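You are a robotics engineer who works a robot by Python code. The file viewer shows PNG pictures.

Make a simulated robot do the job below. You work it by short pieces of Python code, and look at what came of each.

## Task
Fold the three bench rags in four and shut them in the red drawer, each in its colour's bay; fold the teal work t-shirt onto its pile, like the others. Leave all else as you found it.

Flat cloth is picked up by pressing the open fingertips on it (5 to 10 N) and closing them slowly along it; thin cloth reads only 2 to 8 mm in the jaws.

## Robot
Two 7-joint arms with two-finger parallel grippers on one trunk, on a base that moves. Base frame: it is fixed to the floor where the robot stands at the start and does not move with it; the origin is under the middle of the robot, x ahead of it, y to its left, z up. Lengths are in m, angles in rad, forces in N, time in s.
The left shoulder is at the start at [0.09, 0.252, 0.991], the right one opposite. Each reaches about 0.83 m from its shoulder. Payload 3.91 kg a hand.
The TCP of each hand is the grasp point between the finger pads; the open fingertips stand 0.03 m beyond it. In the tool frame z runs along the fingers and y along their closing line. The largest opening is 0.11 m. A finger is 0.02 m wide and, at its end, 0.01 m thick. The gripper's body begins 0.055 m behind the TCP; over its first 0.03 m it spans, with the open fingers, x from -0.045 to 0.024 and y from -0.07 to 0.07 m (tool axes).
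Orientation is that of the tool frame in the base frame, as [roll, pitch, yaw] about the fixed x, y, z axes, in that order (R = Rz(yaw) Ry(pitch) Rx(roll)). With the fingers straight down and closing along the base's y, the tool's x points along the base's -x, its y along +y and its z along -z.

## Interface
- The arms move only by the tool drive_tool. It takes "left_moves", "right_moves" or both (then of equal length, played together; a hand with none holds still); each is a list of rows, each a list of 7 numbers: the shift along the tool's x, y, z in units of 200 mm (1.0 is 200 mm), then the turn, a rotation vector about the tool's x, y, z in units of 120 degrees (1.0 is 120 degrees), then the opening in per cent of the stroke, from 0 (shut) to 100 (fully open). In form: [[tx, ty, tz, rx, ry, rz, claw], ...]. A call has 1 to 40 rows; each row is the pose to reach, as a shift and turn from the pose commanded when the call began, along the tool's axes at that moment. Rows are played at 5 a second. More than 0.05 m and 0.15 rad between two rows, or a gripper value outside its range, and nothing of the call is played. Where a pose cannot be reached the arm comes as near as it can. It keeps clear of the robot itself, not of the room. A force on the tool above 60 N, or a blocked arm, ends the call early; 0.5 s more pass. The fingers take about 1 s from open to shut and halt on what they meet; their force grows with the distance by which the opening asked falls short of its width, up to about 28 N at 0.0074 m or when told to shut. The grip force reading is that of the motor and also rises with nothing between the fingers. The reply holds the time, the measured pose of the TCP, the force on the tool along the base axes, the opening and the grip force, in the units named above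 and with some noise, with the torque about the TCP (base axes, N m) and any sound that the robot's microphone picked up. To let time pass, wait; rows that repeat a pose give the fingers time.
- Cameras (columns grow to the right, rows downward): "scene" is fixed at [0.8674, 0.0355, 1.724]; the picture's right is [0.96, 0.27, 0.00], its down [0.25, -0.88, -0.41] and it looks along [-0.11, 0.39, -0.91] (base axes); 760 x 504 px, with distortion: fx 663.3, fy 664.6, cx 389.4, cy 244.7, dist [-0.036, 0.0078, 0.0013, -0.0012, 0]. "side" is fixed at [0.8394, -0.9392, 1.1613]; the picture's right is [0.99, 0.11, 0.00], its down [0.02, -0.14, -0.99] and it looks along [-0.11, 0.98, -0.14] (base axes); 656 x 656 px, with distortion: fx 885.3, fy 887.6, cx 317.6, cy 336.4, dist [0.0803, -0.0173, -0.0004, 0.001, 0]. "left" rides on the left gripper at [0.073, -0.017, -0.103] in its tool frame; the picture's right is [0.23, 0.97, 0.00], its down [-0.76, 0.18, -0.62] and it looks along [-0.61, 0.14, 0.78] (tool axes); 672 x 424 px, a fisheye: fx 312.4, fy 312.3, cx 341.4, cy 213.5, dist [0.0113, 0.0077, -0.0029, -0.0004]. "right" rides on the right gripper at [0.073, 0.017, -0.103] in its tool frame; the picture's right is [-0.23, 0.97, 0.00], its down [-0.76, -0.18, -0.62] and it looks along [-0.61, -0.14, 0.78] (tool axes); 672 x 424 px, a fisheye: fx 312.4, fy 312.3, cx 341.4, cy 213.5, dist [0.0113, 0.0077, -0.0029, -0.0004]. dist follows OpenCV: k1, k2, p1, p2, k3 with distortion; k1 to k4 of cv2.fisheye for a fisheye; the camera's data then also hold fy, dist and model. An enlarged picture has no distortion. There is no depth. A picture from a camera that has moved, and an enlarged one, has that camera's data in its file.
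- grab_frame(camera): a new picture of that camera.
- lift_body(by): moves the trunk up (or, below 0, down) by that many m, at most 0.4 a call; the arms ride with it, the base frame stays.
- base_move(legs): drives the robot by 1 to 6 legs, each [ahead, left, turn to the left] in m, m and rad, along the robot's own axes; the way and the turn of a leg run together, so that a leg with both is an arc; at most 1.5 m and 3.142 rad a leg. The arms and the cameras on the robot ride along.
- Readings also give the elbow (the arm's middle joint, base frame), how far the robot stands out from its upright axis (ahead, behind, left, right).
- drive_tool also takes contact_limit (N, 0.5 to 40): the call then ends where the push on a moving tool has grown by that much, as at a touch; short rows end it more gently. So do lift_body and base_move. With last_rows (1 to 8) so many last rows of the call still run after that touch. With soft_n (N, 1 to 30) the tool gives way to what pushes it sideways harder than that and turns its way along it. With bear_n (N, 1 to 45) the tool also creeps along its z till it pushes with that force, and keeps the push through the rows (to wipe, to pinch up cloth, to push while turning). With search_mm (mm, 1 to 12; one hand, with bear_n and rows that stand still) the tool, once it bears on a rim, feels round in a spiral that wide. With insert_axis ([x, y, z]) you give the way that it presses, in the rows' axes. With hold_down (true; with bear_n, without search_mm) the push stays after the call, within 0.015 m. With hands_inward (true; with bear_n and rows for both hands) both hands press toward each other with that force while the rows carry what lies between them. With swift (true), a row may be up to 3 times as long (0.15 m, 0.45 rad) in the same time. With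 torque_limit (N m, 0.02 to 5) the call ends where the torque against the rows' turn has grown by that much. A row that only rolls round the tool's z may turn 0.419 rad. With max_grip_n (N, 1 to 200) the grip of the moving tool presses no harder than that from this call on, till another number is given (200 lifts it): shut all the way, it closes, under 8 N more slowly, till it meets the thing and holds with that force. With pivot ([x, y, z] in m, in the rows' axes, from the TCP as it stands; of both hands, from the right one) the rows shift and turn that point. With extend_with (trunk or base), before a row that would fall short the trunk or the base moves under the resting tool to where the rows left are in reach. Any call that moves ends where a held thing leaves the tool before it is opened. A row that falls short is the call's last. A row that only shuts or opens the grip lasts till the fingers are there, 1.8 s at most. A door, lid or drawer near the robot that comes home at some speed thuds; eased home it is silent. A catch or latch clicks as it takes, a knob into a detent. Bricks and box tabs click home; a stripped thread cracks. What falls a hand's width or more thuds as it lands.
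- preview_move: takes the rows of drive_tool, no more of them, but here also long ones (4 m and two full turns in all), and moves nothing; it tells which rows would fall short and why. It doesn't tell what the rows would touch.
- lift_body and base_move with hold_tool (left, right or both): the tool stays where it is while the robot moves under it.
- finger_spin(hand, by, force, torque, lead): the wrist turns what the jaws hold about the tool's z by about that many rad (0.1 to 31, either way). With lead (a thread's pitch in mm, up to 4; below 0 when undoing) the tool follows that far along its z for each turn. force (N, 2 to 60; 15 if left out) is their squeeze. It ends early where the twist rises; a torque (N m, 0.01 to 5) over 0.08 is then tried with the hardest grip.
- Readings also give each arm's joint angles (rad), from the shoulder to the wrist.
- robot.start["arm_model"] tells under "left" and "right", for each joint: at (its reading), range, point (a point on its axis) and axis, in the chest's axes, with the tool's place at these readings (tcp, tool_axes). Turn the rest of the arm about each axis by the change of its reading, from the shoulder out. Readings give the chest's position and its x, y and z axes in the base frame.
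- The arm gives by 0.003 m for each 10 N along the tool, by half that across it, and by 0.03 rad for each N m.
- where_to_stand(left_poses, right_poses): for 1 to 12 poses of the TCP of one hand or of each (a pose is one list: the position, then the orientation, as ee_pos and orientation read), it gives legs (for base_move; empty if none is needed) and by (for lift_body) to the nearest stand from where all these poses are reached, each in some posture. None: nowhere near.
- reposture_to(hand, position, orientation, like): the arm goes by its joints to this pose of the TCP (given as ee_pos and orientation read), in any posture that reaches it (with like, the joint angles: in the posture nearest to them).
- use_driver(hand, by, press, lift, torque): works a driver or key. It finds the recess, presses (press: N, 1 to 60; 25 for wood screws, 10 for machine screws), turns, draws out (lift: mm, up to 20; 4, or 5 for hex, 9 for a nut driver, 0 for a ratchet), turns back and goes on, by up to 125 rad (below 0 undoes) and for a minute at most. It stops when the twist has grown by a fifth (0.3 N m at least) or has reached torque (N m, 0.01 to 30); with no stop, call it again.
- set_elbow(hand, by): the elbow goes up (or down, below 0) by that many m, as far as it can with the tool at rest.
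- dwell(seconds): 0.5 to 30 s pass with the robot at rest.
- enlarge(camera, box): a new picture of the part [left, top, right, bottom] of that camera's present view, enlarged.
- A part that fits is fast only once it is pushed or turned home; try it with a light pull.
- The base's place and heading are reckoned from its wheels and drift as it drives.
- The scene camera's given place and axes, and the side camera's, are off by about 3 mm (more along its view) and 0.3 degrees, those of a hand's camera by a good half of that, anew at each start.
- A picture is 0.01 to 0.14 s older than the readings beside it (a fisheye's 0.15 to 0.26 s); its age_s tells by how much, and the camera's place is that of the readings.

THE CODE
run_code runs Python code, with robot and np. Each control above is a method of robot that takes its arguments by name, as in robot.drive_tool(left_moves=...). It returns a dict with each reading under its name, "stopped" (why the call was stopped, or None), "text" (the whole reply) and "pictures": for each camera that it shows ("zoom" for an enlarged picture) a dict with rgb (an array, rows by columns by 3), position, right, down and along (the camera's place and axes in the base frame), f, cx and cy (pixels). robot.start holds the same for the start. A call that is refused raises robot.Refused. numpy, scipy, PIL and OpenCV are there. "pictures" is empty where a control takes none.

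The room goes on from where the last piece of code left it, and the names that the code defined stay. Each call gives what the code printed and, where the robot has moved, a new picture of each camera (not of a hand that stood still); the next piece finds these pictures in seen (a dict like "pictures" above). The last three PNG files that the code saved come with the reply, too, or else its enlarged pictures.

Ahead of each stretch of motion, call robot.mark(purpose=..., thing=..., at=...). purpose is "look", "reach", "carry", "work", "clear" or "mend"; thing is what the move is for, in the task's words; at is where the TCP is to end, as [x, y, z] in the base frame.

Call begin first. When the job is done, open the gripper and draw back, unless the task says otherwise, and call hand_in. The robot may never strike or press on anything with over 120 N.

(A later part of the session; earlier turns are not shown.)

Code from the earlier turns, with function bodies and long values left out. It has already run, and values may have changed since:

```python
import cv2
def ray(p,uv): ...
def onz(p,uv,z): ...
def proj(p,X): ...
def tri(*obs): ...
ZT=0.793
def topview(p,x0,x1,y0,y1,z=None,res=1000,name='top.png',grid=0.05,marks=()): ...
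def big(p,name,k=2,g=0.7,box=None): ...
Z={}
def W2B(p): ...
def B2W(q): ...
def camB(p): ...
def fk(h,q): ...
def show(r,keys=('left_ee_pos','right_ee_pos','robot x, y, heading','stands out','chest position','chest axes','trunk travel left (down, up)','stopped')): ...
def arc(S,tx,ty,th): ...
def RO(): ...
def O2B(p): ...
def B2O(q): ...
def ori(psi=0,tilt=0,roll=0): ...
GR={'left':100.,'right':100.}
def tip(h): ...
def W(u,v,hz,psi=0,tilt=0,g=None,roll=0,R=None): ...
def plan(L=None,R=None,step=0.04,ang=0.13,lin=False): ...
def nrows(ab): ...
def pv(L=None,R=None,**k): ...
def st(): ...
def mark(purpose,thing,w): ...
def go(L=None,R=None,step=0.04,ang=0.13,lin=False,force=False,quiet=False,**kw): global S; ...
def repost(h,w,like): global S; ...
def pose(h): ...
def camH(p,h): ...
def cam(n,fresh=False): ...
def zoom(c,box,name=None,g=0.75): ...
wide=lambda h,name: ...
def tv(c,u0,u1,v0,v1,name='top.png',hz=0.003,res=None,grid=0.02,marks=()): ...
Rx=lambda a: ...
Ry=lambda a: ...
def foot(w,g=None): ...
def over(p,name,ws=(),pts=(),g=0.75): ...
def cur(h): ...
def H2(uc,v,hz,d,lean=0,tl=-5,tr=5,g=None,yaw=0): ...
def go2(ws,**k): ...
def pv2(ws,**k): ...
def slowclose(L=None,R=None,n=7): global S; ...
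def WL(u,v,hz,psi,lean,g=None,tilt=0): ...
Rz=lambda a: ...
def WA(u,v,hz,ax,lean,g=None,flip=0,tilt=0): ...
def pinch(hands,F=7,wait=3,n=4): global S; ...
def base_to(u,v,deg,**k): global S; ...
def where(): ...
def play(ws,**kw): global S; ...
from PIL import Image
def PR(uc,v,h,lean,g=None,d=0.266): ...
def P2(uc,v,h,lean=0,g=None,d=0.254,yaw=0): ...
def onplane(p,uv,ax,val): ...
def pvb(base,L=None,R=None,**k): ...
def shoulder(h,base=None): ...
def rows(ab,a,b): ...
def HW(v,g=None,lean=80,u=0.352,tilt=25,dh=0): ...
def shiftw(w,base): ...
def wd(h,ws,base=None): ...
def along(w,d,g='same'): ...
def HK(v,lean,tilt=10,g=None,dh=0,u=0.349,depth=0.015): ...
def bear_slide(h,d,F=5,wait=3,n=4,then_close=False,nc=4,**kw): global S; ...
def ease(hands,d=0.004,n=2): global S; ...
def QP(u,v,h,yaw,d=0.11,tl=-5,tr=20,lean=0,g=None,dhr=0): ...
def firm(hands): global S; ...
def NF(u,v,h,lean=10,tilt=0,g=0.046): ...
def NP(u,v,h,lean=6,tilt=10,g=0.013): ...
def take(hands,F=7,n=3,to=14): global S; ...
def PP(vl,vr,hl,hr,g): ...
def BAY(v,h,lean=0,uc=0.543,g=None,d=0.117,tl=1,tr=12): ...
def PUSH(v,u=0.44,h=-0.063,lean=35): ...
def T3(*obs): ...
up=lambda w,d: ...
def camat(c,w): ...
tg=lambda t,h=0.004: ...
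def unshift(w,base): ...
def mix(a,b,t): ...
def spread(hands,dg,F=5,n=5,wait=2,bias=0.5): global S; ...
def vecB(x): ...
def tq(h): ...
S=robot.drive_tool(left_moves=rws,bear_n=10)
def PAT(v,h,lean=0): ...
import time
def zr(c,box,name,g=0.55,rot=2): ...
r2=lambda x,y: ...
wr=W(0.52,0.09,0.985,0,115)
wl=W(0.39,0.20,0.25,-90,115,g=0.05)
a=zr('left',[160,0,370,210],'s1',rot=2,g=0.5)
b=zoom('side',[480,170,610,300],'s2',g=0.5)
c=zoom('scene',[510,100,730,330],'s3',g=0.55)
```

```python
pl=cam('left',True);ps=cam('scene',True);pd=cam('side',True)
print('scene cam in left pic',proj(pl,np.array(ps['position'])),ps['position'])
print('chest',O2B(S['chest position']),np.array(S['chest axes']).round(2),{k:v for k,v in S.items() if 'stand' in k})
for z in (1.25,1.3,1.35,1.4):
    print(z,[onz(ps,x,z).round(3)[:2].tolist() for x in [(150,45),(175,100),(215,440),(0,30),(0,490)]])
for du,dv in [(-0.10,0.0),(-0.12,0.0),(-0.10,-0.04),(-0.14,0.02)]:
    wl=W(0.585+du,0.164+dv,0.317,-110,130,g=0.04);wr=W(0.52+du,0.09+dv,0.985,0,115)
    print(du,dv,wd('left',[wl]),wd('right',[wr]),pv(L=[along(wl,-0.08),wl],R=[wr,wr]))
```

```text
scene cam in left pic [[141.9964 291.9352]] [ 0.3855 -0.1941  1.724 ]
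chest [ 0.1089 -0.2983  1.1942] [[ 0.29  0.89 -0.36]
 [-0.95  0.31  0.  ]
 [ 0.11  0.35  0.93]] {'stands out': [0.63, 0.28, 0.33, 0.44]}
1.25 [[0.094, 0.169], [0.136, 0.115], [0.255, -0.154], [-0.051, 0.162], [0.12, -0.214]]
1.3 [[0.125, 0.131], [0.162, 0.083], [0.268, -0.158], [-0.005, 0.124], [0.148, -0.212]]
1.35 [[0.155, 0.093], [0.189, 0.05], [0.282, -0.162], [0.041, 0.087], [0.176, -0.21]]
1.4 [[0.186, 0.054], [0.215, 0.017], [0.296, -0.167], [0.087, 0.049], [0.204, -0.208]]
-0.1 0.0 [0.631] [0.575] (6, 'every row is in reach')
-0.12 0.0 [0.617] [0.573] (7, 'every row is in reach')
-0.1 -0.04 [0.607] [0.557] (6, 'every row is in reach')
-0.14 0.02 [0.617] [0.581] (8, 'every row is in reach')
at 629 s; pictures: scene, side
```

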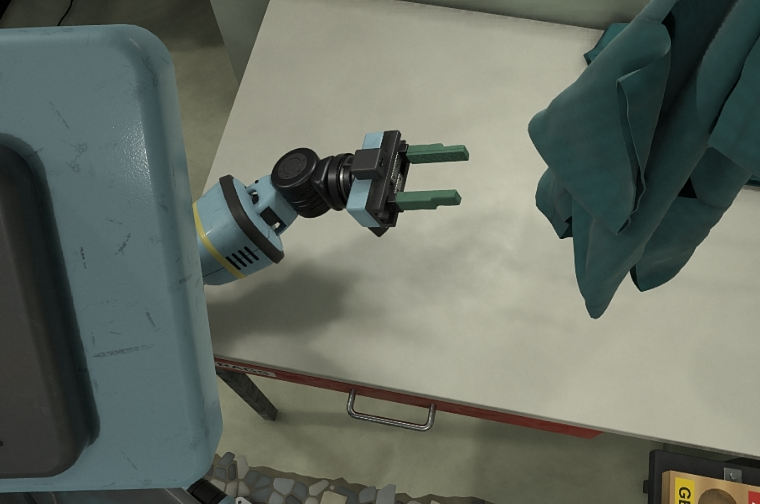

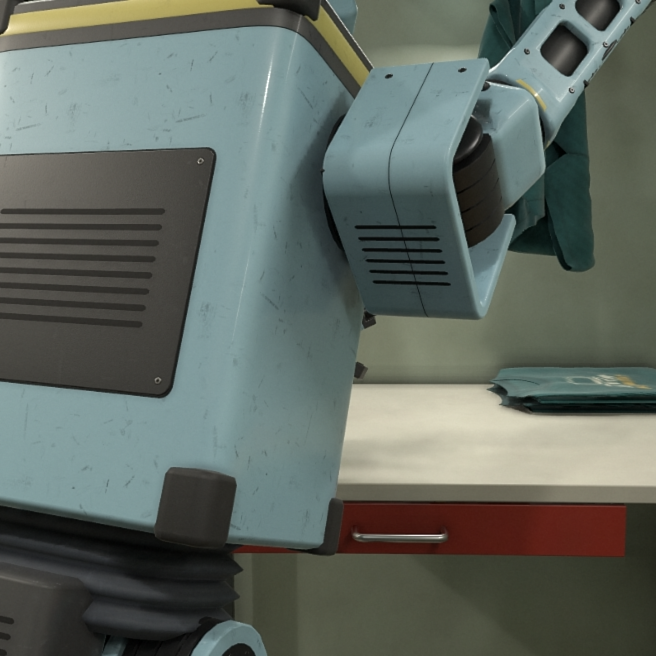

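```python
C=np.array([vecB(x) for x in S['chest axes']]);c0=O2B(S['chest position']);print(C.round(2),c0)
def onch(p,uv,ax,d):
    r=ray(p,uv)[0];o=np.array(p['position']);t=(d-(o-c0)@C[ax])/(r@C[ax]);return C@(o+r*t-c0)
for d in (0.15,0.2,0.25,0.3,0.35,0.4):
    print(d,[onch(ps,x,2,d).round(3)[:2].tolist() for x in [(110,30),(150,70),(165,250),(190,440),(0,30),(0,480),(150,485)]])
for d in (-0.12,-0.16,-0.2):
    print('back',d,[onch(pd,x,0,d).round(3)[1:].tolist() for x in [(290,35),(200,535),(0,500),(0,55)]])
for d in (-0.14,-0.17,-0.2):
    print('right side',d,[onch(pd,x,1,d).round(3)[[0,2]].tolist() for x in [(300,30),(372,90),(335,550),(220,540),(375,60)]])
```

```text
[[ 0.39  0.85 -0.36]
 [-0.91  0.42  0.  ]
 [ 0.15  0.33  0.93]] [ 0.1089 -0.2983  1.1942]
0.15 [[0.411, 0.316], [0.394, 0.239], [0.24, 0.058], [0.139, -0.068], [0.329, 0.379], [0.052, -0.003], [0.103, -0.071]]
0.2 [[0.363, 0.254], [0.347, 0.186], [0.212, 0.026], [0.123, -0.085], [0.291, 0.309], [0.046, -0.027], [0.091, -0.087]]
0.25 [[0.314, 0.192], [0.301, 0.133], [0.183, -0.005], [0.107, -0.102], [0.252, 0.239], [0.04, -0.051], [0.079, -0.103]]
0.3 [[0.266, 0.129], [0.254, 0.079], [0.155, -0.037], [0.091, -0.118], [0.213, 0.17], [0.034, -0.076], [0.067, -0.12]]
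0.35 [[0.217, 0.067], [0.208, 0.026], [0.127, -0.069], [0.074, -0.135], [0.174, 0.1], [0.029, -0.1], [0.056, -0.136]]
0.4 [[0.168, 0.004], [0.161, -0.027], [0.099, -0.1], [0.058, -0.151], [0.135, 0.03], [0.023, -0.125], [0.044, -0.152]]
back -0.12 [[-0.178, 0.058], [-0.179, -0.319], [0.003, -0.32], [0.12, 0.064]]
back -0.16 [[-0.202, 0.032], [-0.203, -0.317], [-0.035, -0.318], [0.073, 0.037]]
back -0.2 [[-0.227, 0.006], [-0.228, -0.315], [-0.073, -0.316], [0.026, 0.011]]
right side -0.14 [[-0.044, 0.112], [0.119, 0.142], [0.208, -0.325], [-0.026, -0.325], [0.115, 0.173]]
right side -0.17 [[-0.094, 0.079], [0.056, 0.107], [0.137, -0.323], [-0.077, -0.322], [0.052, 0.135]]
right side -0.2 [[-0.144, 0.046], [-0.007, 0.071], [0.067, -0.32], [-0.128, -0.319], [-0.011, 0.098]]
at 629 s; pictures: none, as the robot has not moved
```

```python
wr=W(0.41,0.09,0.985,0,115)
wl=W(0.475,0.164,0.317,-110,130,g=0.042)
mark('reach','teal t-shirt',wl)
go(L=[along(wl,-0.08)],R=[wr],step=0.014,ang=0.1)
```

```text
left tip [0.4181 0.1842 0.2658] z [ 0.72 -0.26  0.64] y [0.34 0.94 0.  ] w 0.0435 gf 0.1 F [ 2.8 -0.2  1.3] elb [0.04 0.02 0.96] q [ 1.1  -0.13 -0.33  0.81  2.44 -1.28 -1.87]
right tip [0.4095 0.0902 0.9848] z [-0.    0.91  0.42] y [-1. -0.  0.] w 0.0046 gf 28.0 F [-1.1  1.3 -1.6] elb [ 0.51 -0.21  1.42] q [ 2.68  0.3  -0.87  1.1   0.86 -0.9   0.58]
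t 631.1 stopped None {"left joints allow a turn about the tool's z of": [1.222, -4.887], "right joints allow a turn about the tool's z of": [2.967, -3.84], 'stops so far': 1}
at 632 s; pictures: scene, right, left, side
```

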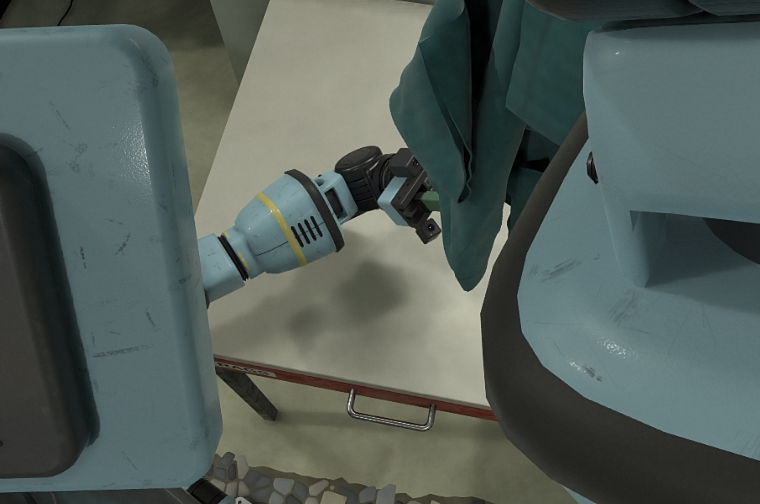

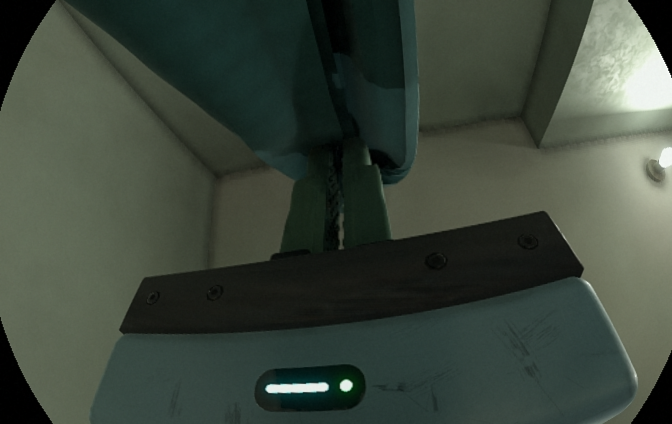

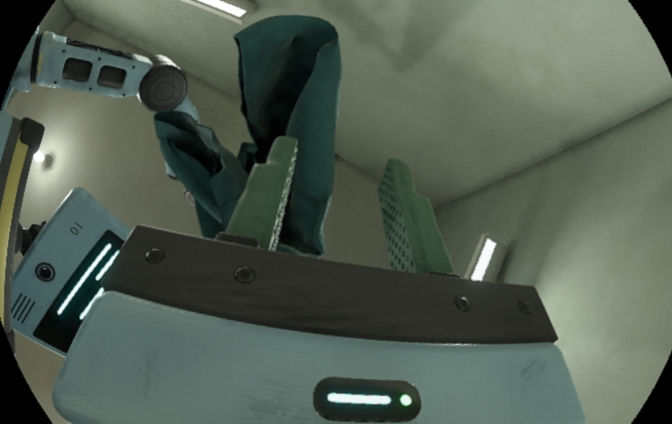

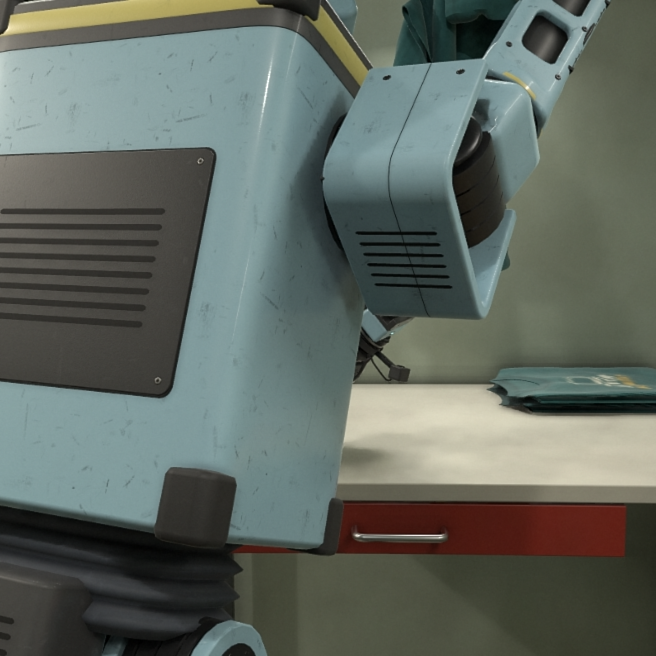

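```python
time.sleep(1.5)
a=zoom('left',[200,0,460,260]);Z['s1']=a
over(a,'s1',[wl],g=0.5)
for xy in [(360,120),(352,300),(335,480)]:
    print(xy,[onz(a,xy,ZT+h)[:2].round(3).tolist() for h in (0.29,0.30,0.31)])
```

```text
(360, 120) [[0.524, 0.129], [0.534, 0.126], [0.544, 0.122]]
(352, 300) [[0.468, 0.157], [0.475, 0.155], [0.481, 0.153]]
(335, 480) [[0.418, 0.179], [0.421, 0.178], [0.425, 0.178]]
at 636 s; pictures: s1.png
```

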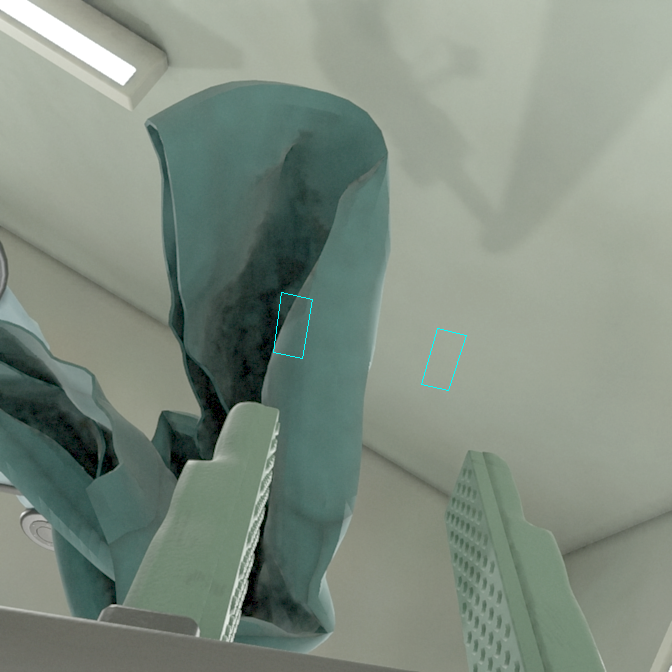

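```python
print(onz(a,(148,123),ZT+0.2825).round(3),onz(a,(330,635),ZT+0.312).round(3))
wl=W(0.472,0.162,0.323,-110,130,g=0.042)
go(L=[wl],step=0.02,quiet=True)
a=zoom('left',[220,60,460,300],'s1',g=0.5)
st()
```

```text
[0.478 0.085 1.076] [0.382 0.2   1.105]
left tip [0.4712 0.1627 0.3233] z [ 0.72 -0.26  0.64] y [0.34 0.94 0.  ] w 0.0435 gf 0.1 F [ 2.9 -0.5  1.2] elb [0.07 0.02 0.98] q [ 1.17 -0.22 -0.37  0.84  2.43 -1.13 -1.85]
right tip [0.4099 0.0905 0.9846] z [-0.    0.91  0.42] y [-1. -0.  0.] w 0.0046 gf 27.5 F [-0.9  1.3 -1.5] elb [ 0.51 -0.21  1.42] q [ 2.68  0.3  -0.87  1.1   0.86 -0.9   0.58]
t 638.7 stopped None {"left joints allow a turn about the tool's z of": [1.222, -4.887], 'stops so far': 1}
at 640 s; pictures: scene, left, side, s1.png
```

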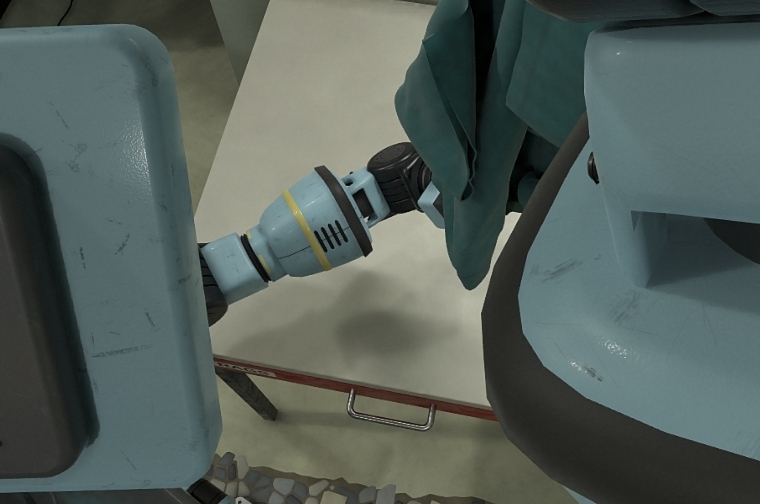

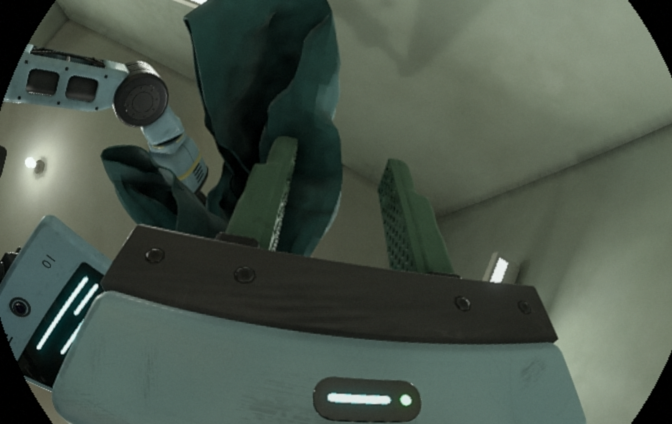

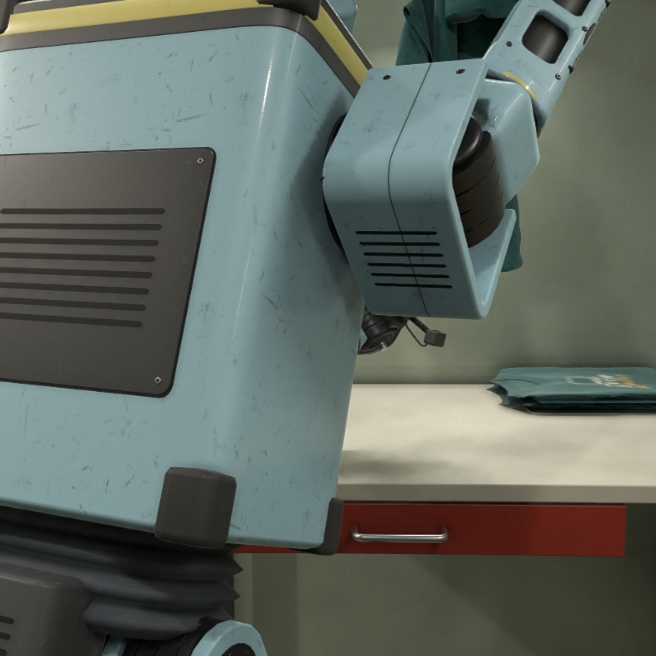

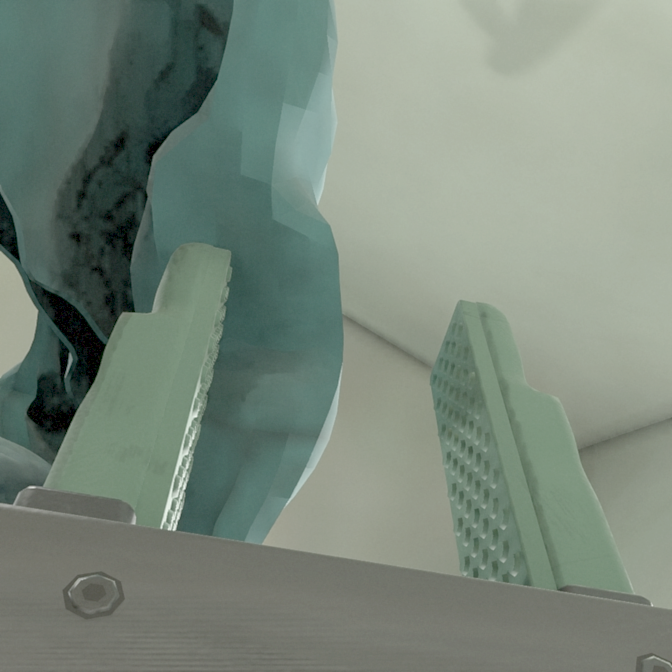

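```python
S=robot.drive_tool(left_moves=[[0,0,0.003/0.2,0,0,0,0],[0,0,0.003/0.2,0,0,0,0]]);GR['left']=0.
st()
a=zoom('left',[220,40,460,280],'s1',g=0.5)
```

```text
left tip [0.4739 0.1622 0.3244] z [ 0.72 -0.26  0.65] y [ 0.34  0.94 -0.  ] w 0.0026 gf 27.6 F [ 2.7 -0.3  1.2] elb [0.07 0.02 0.98] q [ 1.18 -0.23 -0.37  0.83  2.43 -1.13 -1.85]
right tip [0.4098 0.0905 0.9847] z [-0.    0.91  0.42] y [-1. -0.  0.] w 0.0046 gf 28.1 F [-0.9  1.2 -1.7] elb [ 0.51 -0.21  1.42] q [ 2.68  0.3  -0.87  1.1   0.86 -0.9   0.58]
t 640.8 stopped None {"left joints allow a turn about the tool's z of": [1.222, -4.887], 'stops so far': 1}
at 642 s; pictures: scene, left, side, s1.png
```

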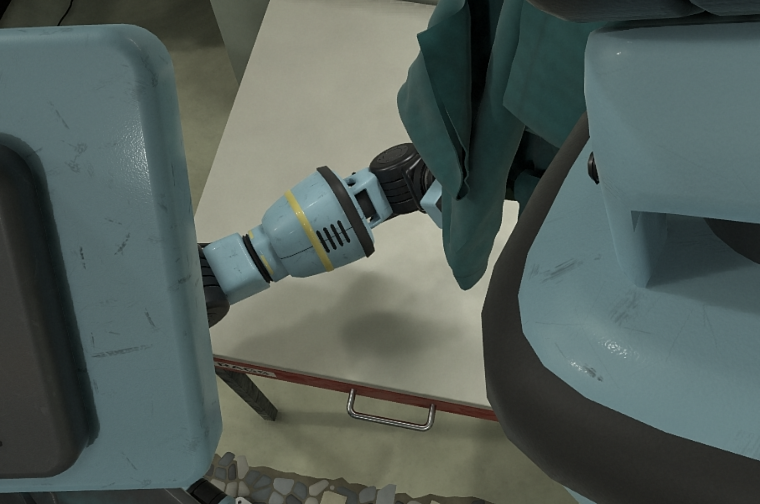

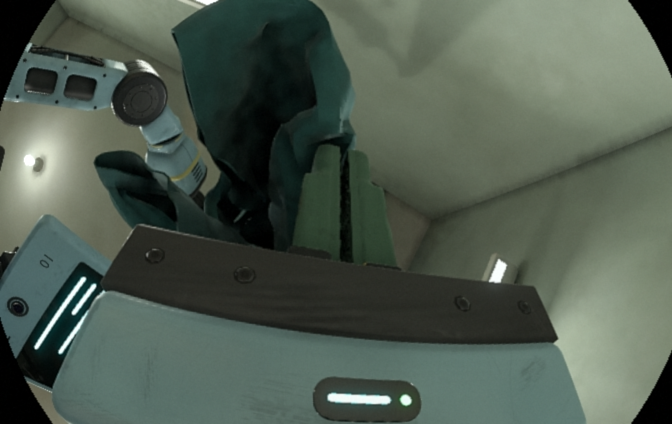

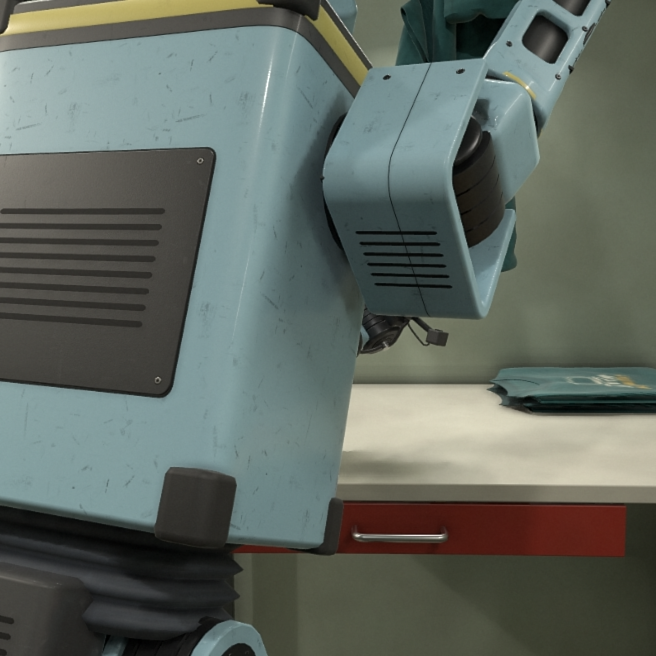

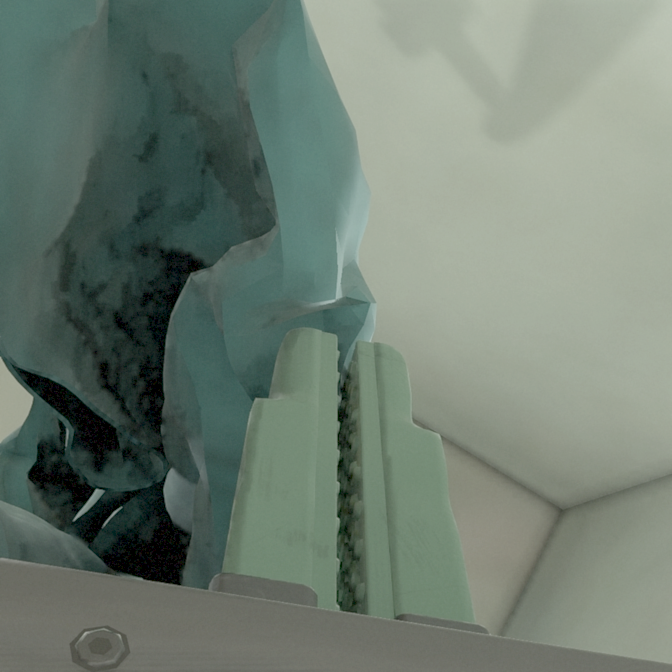

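```python
L=[W(0.40,0.17,0.40,-105,110),W(0.35,0.16,0.58,-100,85),W(0.34,0.14,0.78,-100,65)]
R=[W(0.52,0.10,0.84,15,100),W(0.60,0.11,0.60,40,85),W(0.58,0.10,0.33,62,75)]
print(wd('left',L),wd('right',R),pv(L,R))
print([round(float(np.linalg.norm(l[0]-r[0])),2) for l,r in zip(L,R)])
```

```text
[0.512, 0.493, 0.646] [0.544, 0.561, 0.573] (18, 'left hand would fall short: row 18 (row 18: the arm is stretched; short by 0.003 m and 0.0 rad; the last pose is in reach with the trunk moved by 0.05 m; with extend_with the robot looks for a place from which the rows are in reach)')
[0.48, 0.31, 0.54]
at 642 s; pictures: scene, side
```

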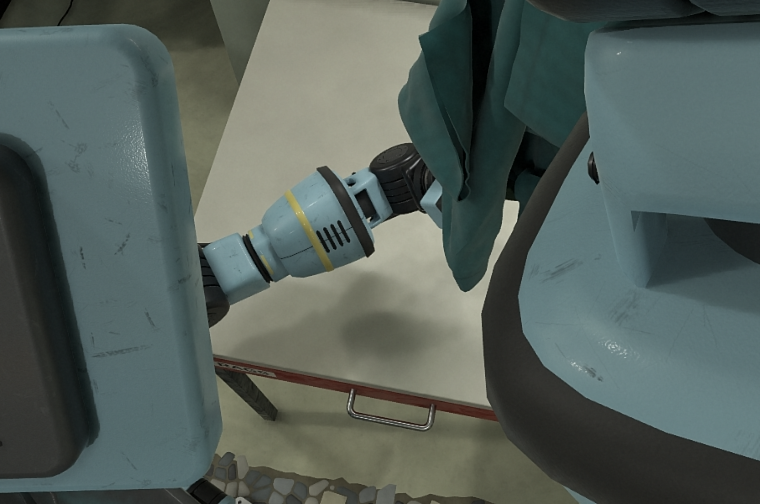

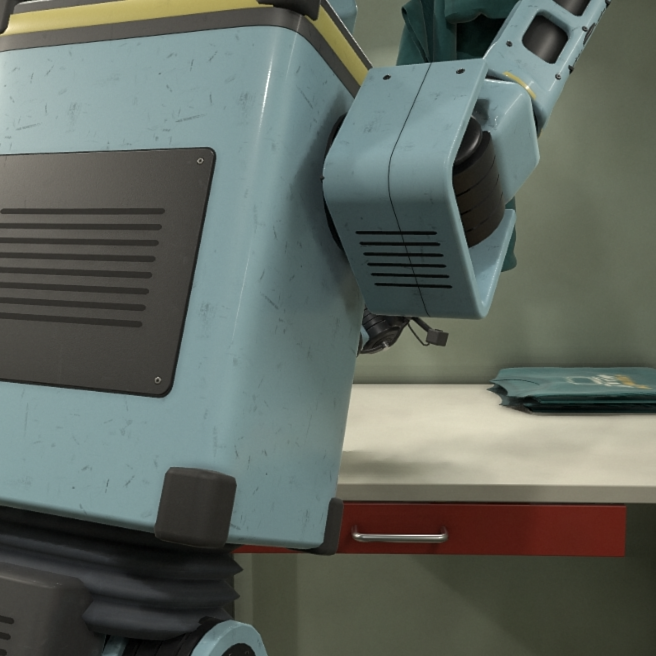

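```python
L=[W(0.36,0.18,0.37,-105,105),W(0.30,0.17,0.58,-100,80),W(0.33,0.14,0.75,-100,65),W(0.33,0.14,0.76,-100,65)]
R=[W(0.57,0.10,0.88,20,100),W(0.64,0.11,0.60,45,85),W(0.58,0.10,0.33,62,75,g=0),W(0.585,0.097,0.31,62,75,g=0.05)]
print(wd('left',L),wd('right',R),pv(L,R))
mark('work','teal t-shirt',L[-1])
go(L,R,step=0.035)
```

```text
[0.497, 0.487, 0.62, 0.628] [0.608, 0.608, 0.573, 0.575] (21, 'every row is in reach')
left tip [0.3305 0.1388 0.7606] z [ 0.89 -0.16 -0.42] y [ 0.17  0.99 -0.  ] w 0.0026 gf 28.4 F [ 1.9 -0.2 -0.3] elb [-0.03  0.06  1.4 ] q [ 2.6   0.14 -0.91  0.63  2.01 -1.5  -0.37]
right tip [0.5863 0.0982 0.3103] z [-0.85  0.46 -0.26] y [-0.47 -0.88 -0.  ] w 0.0502 gf 0.1 F [-0.7  0.5  0. ] elb [ 0.63 -0.26  1.06] q [ 1.35  0.7  -0.4   1.14  2.1  -1.61 -1.17]
t 647.4 stopped None {"left joints allow a turn about the tool's z of": [2.618, -3.491], "right joints allow a turn about the tool's z of": [4.363, -1.92], 'stops so far': 1}
at 648 s; pictures: scene, right, left, side
```

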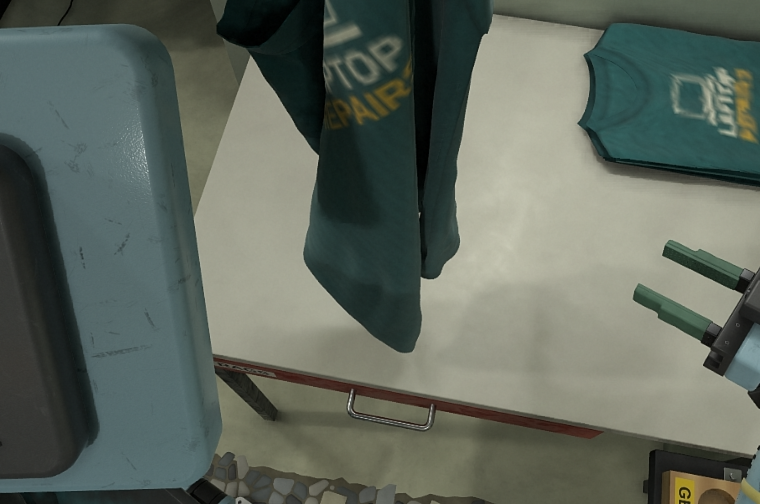

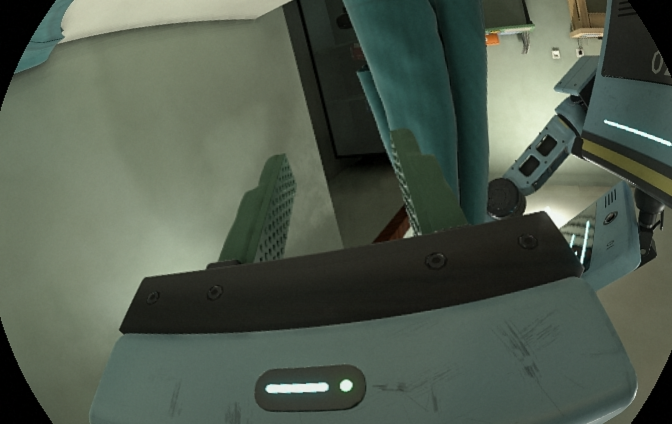

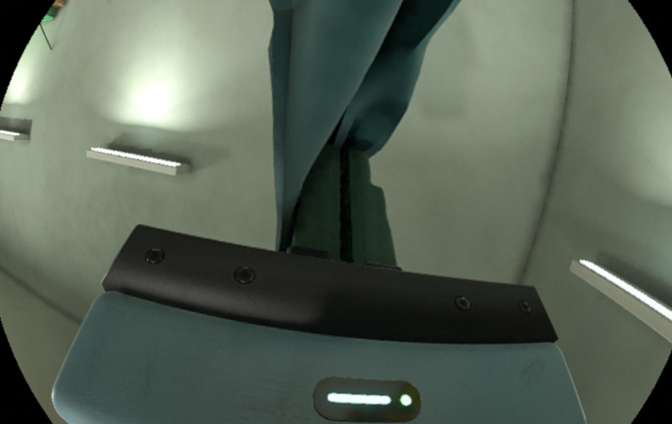

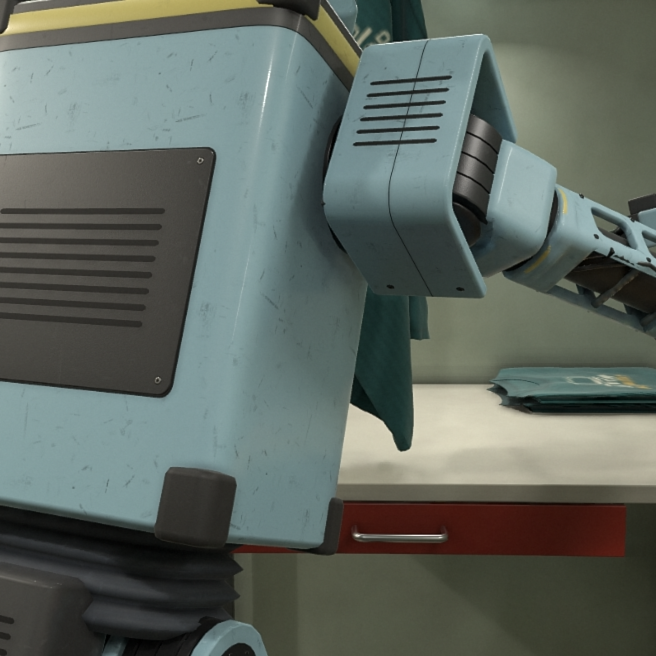

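```python
time.sleep(1)
a=zoom('scene',[190,0,520,360],'s1',g=0.55)
b=zr('right',[300,0,560,260],'s2',g=0.55)
c=zr('left',[200,0,480,280],'s3',g=0.55)
```

```text
at 651 s; pictures: s1.png, s2.png, s3.png
```

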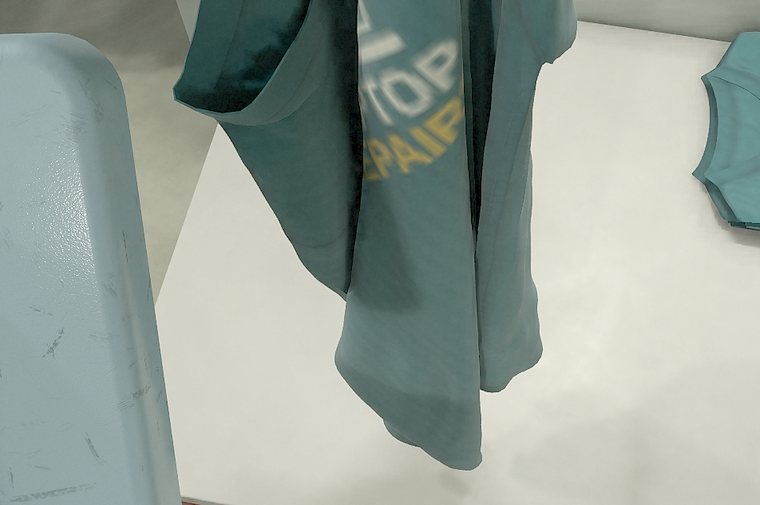

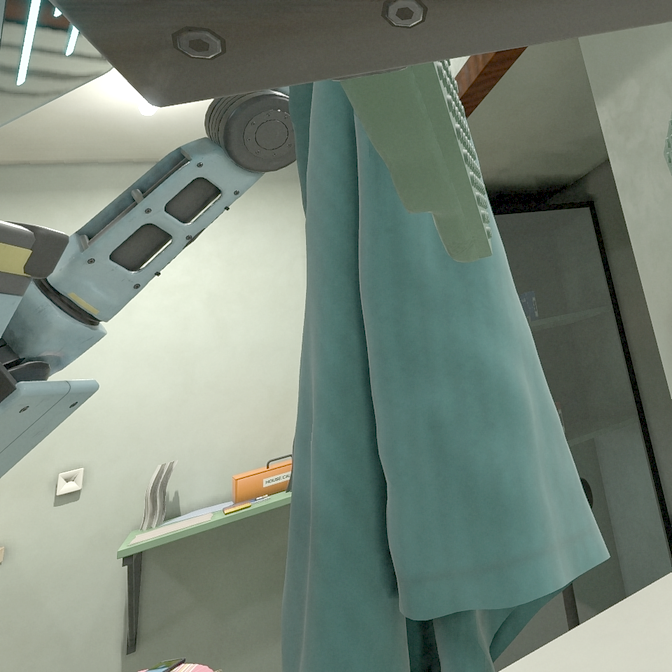

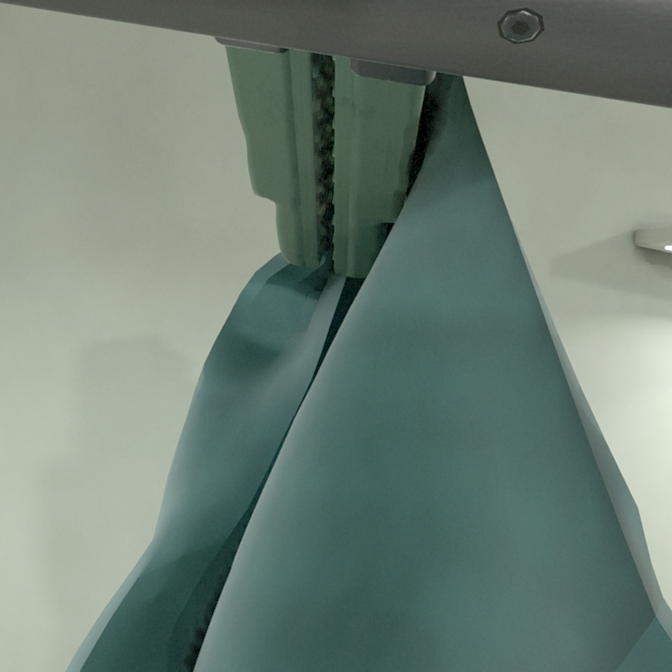

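```python
for w in [W(0.24,0.22,0.76,10,65),W(0.24,0.24,0.76,25,70),W(0.22,0.24,0.76,30,70),W(0.26,0.24,0.76,15,75)]:
    print(wd('left',[w]),pv(L=[w]))
for w in [W(0.36,0.07,0.33,40,75),W(0.28,0.16,0.30,40,75),W(0.28,0.16,0.30,60,75)]:
    print(wd('right',[w]),pv(R=[w]))
```

```text
[0.632] (15, 'every row is in reach')
[0.663] (17, "left hand would fall short: row 15, 16, 17 (row 15: the arm would meet the robot's body; short by 0.003 m and 0.07 rad; no clear posture reaches the last pose from here; it does with the base 0.0 m ahead and -0.2 to the left; it does with the tool turned by [0.087, -0.157, -0.489] rad about the base axes; with extend_with the robot looks for a place from which the rows are in reach)")
[0.663] (18, "left hand would fall short: row 17, 18 (row 17: the arm would meet the robot's body; short by 0.005 m and 0.105 rad; no clear posture reaches the last pose from here; it does with the base 0.0 m ahead and -0.3 to the left; it does with the tool turned by [0.105, -0.14, -0.489] rad about the base axes; with extend_with the robot looks for a place from which the rows are in reach)")
[0.637] (16, 'every row is in reach')
[0.331] (6, 'every row is in reach')
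[0.392] (8, 'every row is in reach')
[0.458] (8, 'every row is in reach')
at 651 s; pictures: scene, side
```

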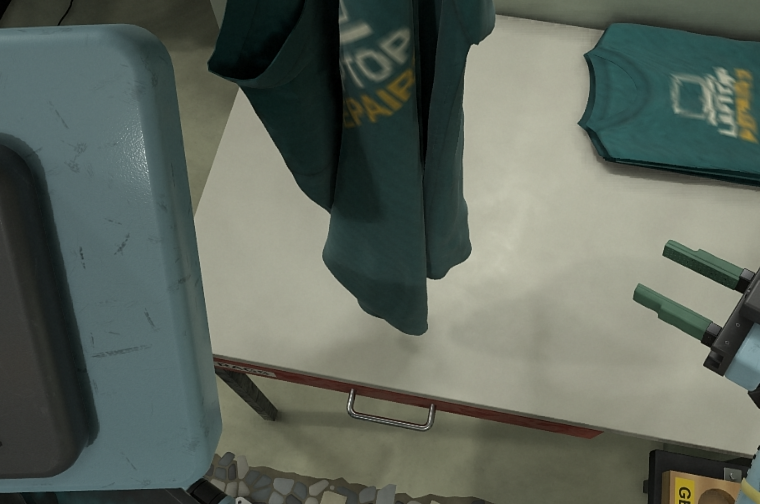

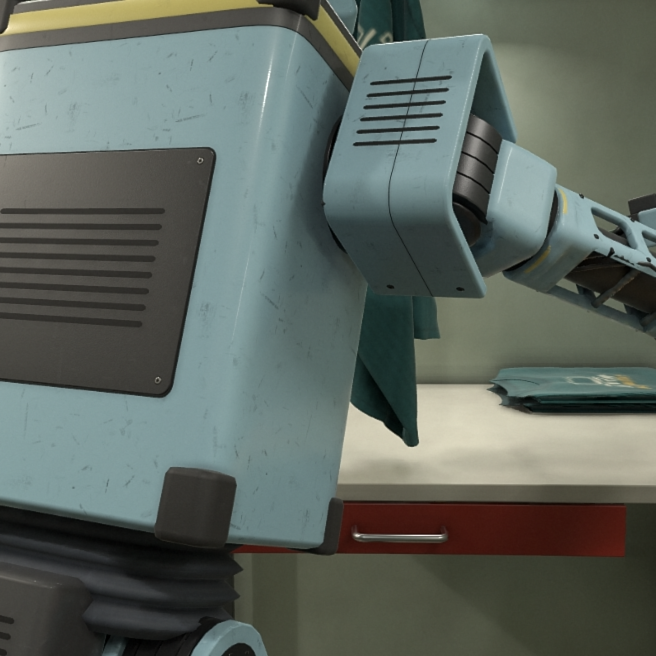

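```python
wl=W(0.24,0.23,0.76,7,65);wr=W(0.43,0.06,0.28,48,75,g=0.05)
print(wd('left',[wl]),pv([wl],[wr]))
mark('reach','teal t-shirt',wr)
go([wl],[wr],ang=0.1)
```

```text
[0.629] (15, 'every row is in reach')
left tip [0.2398 0.2306 0.7613] z [-0.11  0.9  -0.42] y [-0.99 -0.12  0.  ] w 0.0026 gf 28.3 F [ 1.8  2.6 -2.1] elb [ 0.03 -0.01  1.43] q [ 2.77 -0.1  -1.24  0.65  0.74 -1.9   0.89]
right tip [0.43   0.06   0.2806] z [-0.72  0.65 -0.26] y [-0.67 -0.74  0.  ] w 0.0502 gf 0.0 F [-0.9  0.7 -0.1] elb [ 0.63 -0.36  1.01] q [ 0.92  0.87 -0.4   2.04  1.84 -0.92 -0.66]
t 656.1 stopped None {"left joints allow a turn about the tool's z of": [1.571, -2.269], "right joints allow a turn about the tool's z of": [4.363, -2.269], 'stops so far': 1}
at 657 s; pictures: scene, right, left, side
```

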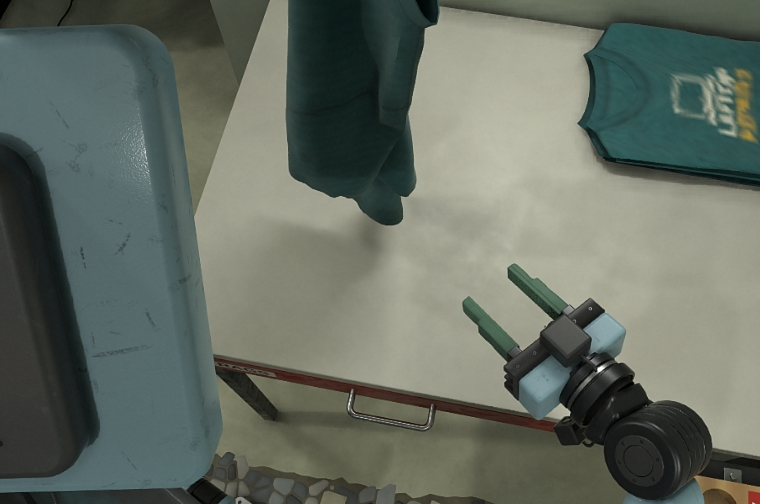

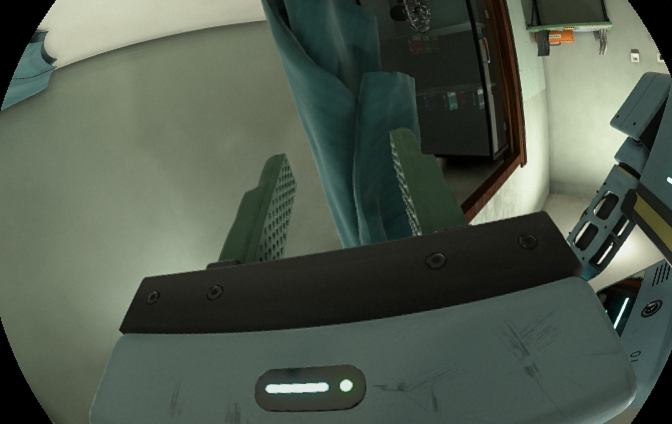

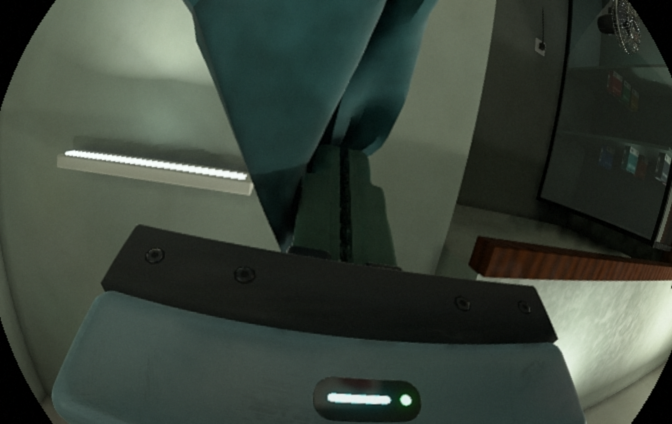

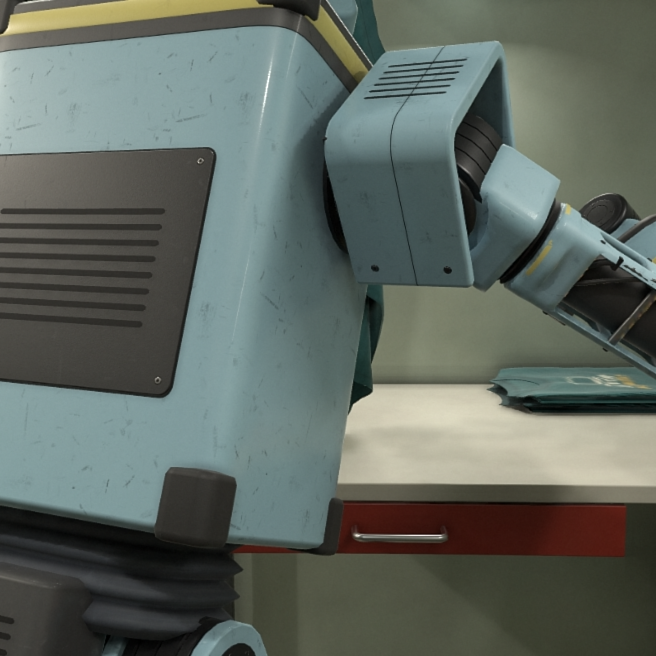

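```python
time.sleep(3)
a=zoom('scene',[250,0,500,240],'s1',g=0.5)
b=zr('right',[230,0,490,260],'s2',g=0.55)
```

```text
at 660 s; pictures: s1.png, s2.png
```

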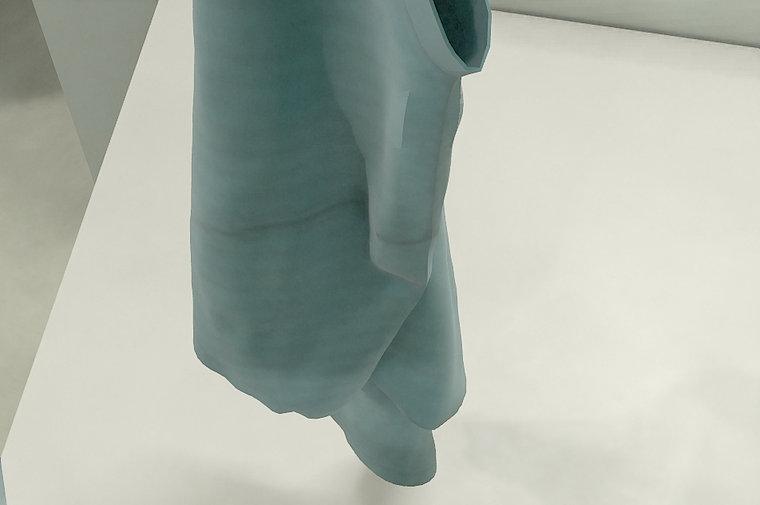

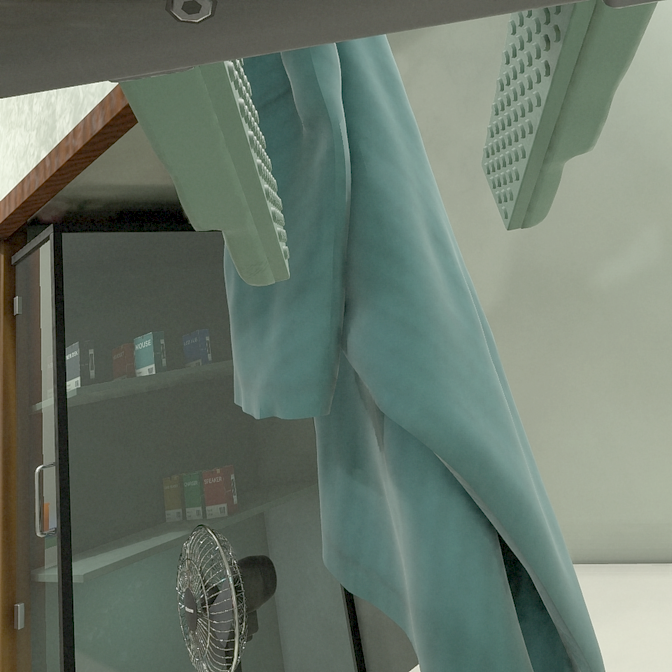

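```python
def epi(p,uv,q,name,hs,rot=2,g=0.55,append=None):
    im=np.clip((q['rgb']/255.)**g*255*1.05,0,255).astype(np.uint8)
    im=np.ascontiguousarray(np.rot90(im,rot));Hh,Ww=im.shape[:2]
    for x0,col in zip(uv,[(255,0,0),(255,255,0),(255,0,255),(0,0,255),(0,255,0)]):
        for h in hs:
            X=onz(p,x0,ZT+h);x=proj(q,X)[0]
            if rot==2: x=np.array([Ww-1,Hh-1])-x
            if abs(x).max()<3000:
                cv2.circle(im,tuple(int(i) for i in x),2,col,-1);cv2.putText(im,'%d'%round(h*100),(int(x[0])+3,int(x[1])),0,0.35,col,1)
    Image.fromarray(im).save(name+'.png')
a=zoom('scene',[330,0,470,200],'s1',g=0.5)
b=zr('right',[300,50,440,250],'s2',g=0.5)
print(T3((Z['s1'],(380,400)),(Z['s2'],(300,300))))
```

```text
(array([0.3135, 0.1765, 0.2964]), [0.0168, 0.0168])
at 660 s; pictures: s1.png, s2.png
```

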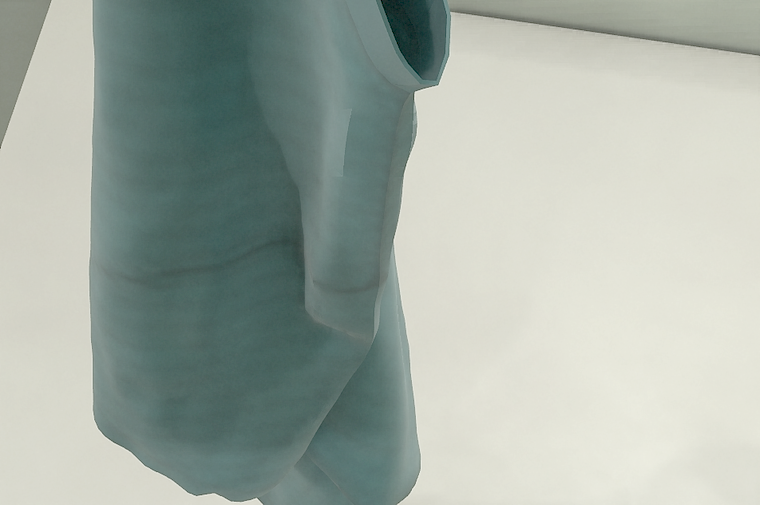

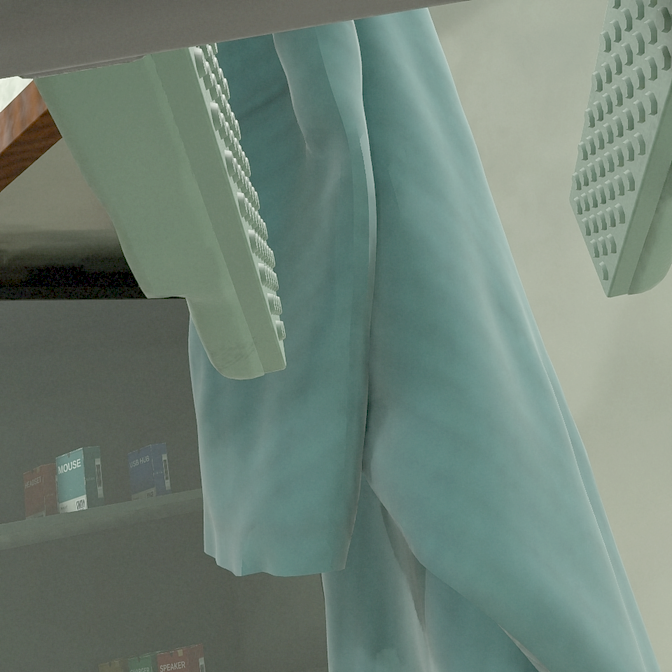

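```python
epi(a,[(383,283),(372,338),(245,500),(415,90)],b,'s3',np.arange(0.16,0.52,0.02))
print(T3((a,(245,500)),(b,r2(345,570))),T3((a,(95,420)),(b,r2(205,552))))
for h in (0.32,0.34,0.36,0.38): print(h,onz(a,(383,283),ZT+h).round(3),onz(a,(315,283),ZT+h).round(3))
```

```text
(array([0.2674, 0.1656, 0.2336]), [0.0035, 0.0035]) (array([0.1876, 0.1763, 0.2524]), [0.0053, 0.0053])
0.32 [0.317 0.236 1.113] [0.288 0.23  1.113]
0.34 [0.319 0.222 1.133] [0.291 0.216 1.133]
0.36 [0.322 0.208 1.153] [0.294 0.203 1.153]
0.38 [0.324 0.194 1.173] [0.297 0.189 1.173]
at 660 s; pictures: s3.png
```

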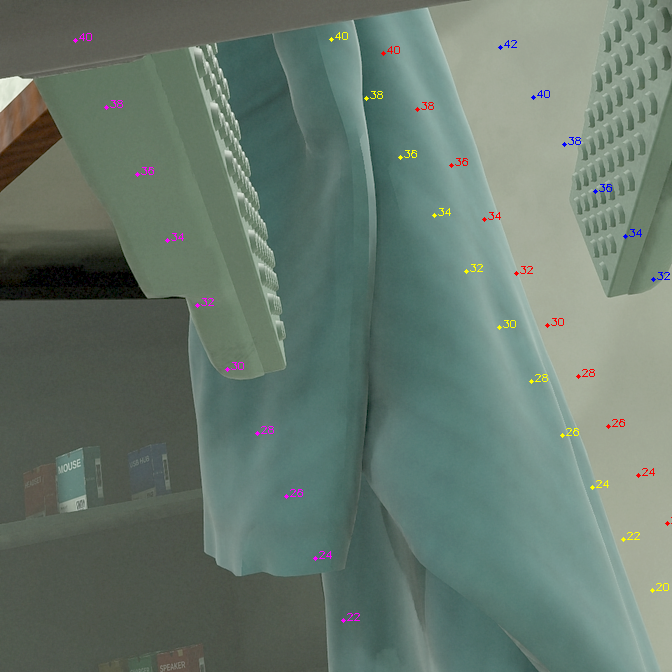

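```python
print(onz(a,(372,338),ZT+0.385).round(3),onz(a,(383,283),ZT+0.415).round(3))
wr=W(0.294,0.168,0.378,82,82,g=0.042)
print(wd('right',[wr]))
mark('reach','teal t-shirt',wr)
go(R=[along(wr,-0.065)])
a=zoom('scene',[330,0,530,200]);over(a,'s1',[wr],g=0.5)
b=zoom('right',[220,0,480,260]);over(b,'s2',[wr],g=0.5)
```

```text
[0.325 0.164 1.178] [0.328 0.169 1.208]
[0.55]
left tip [0.2404 0.2304 0.7605] z [-0.11  0.9  -0.42] y [-0.99 -0.12  0.  ] w 0.0026 gf 27.9 F [ 1.9  2.5 -1.8] elb [ 0.03 -0.01  1.44] q [ 2.77 -0.1  -1.24  0.65  0.75 -1.9   0.89]
right tip [0.357  0.1591 0.3866] z [-0.98  0.14 -0.14] y [-0.14 -0.99 -0.  ] w 0.042 gf 0.1 F [-1.2  0.2 -0.2] elb [ 0.55 -0.15  1.08] q [ 1.51  0.31 -0.56  1.21  2.13 -1.52 -1.01]
t 661.5 stopped None {"right joints allow a turn about the tool's z of": [4.363, -2.094], 'stops so far': 1}
at 663 s; pictures: scene, right, side, s1.png, s2.png
```

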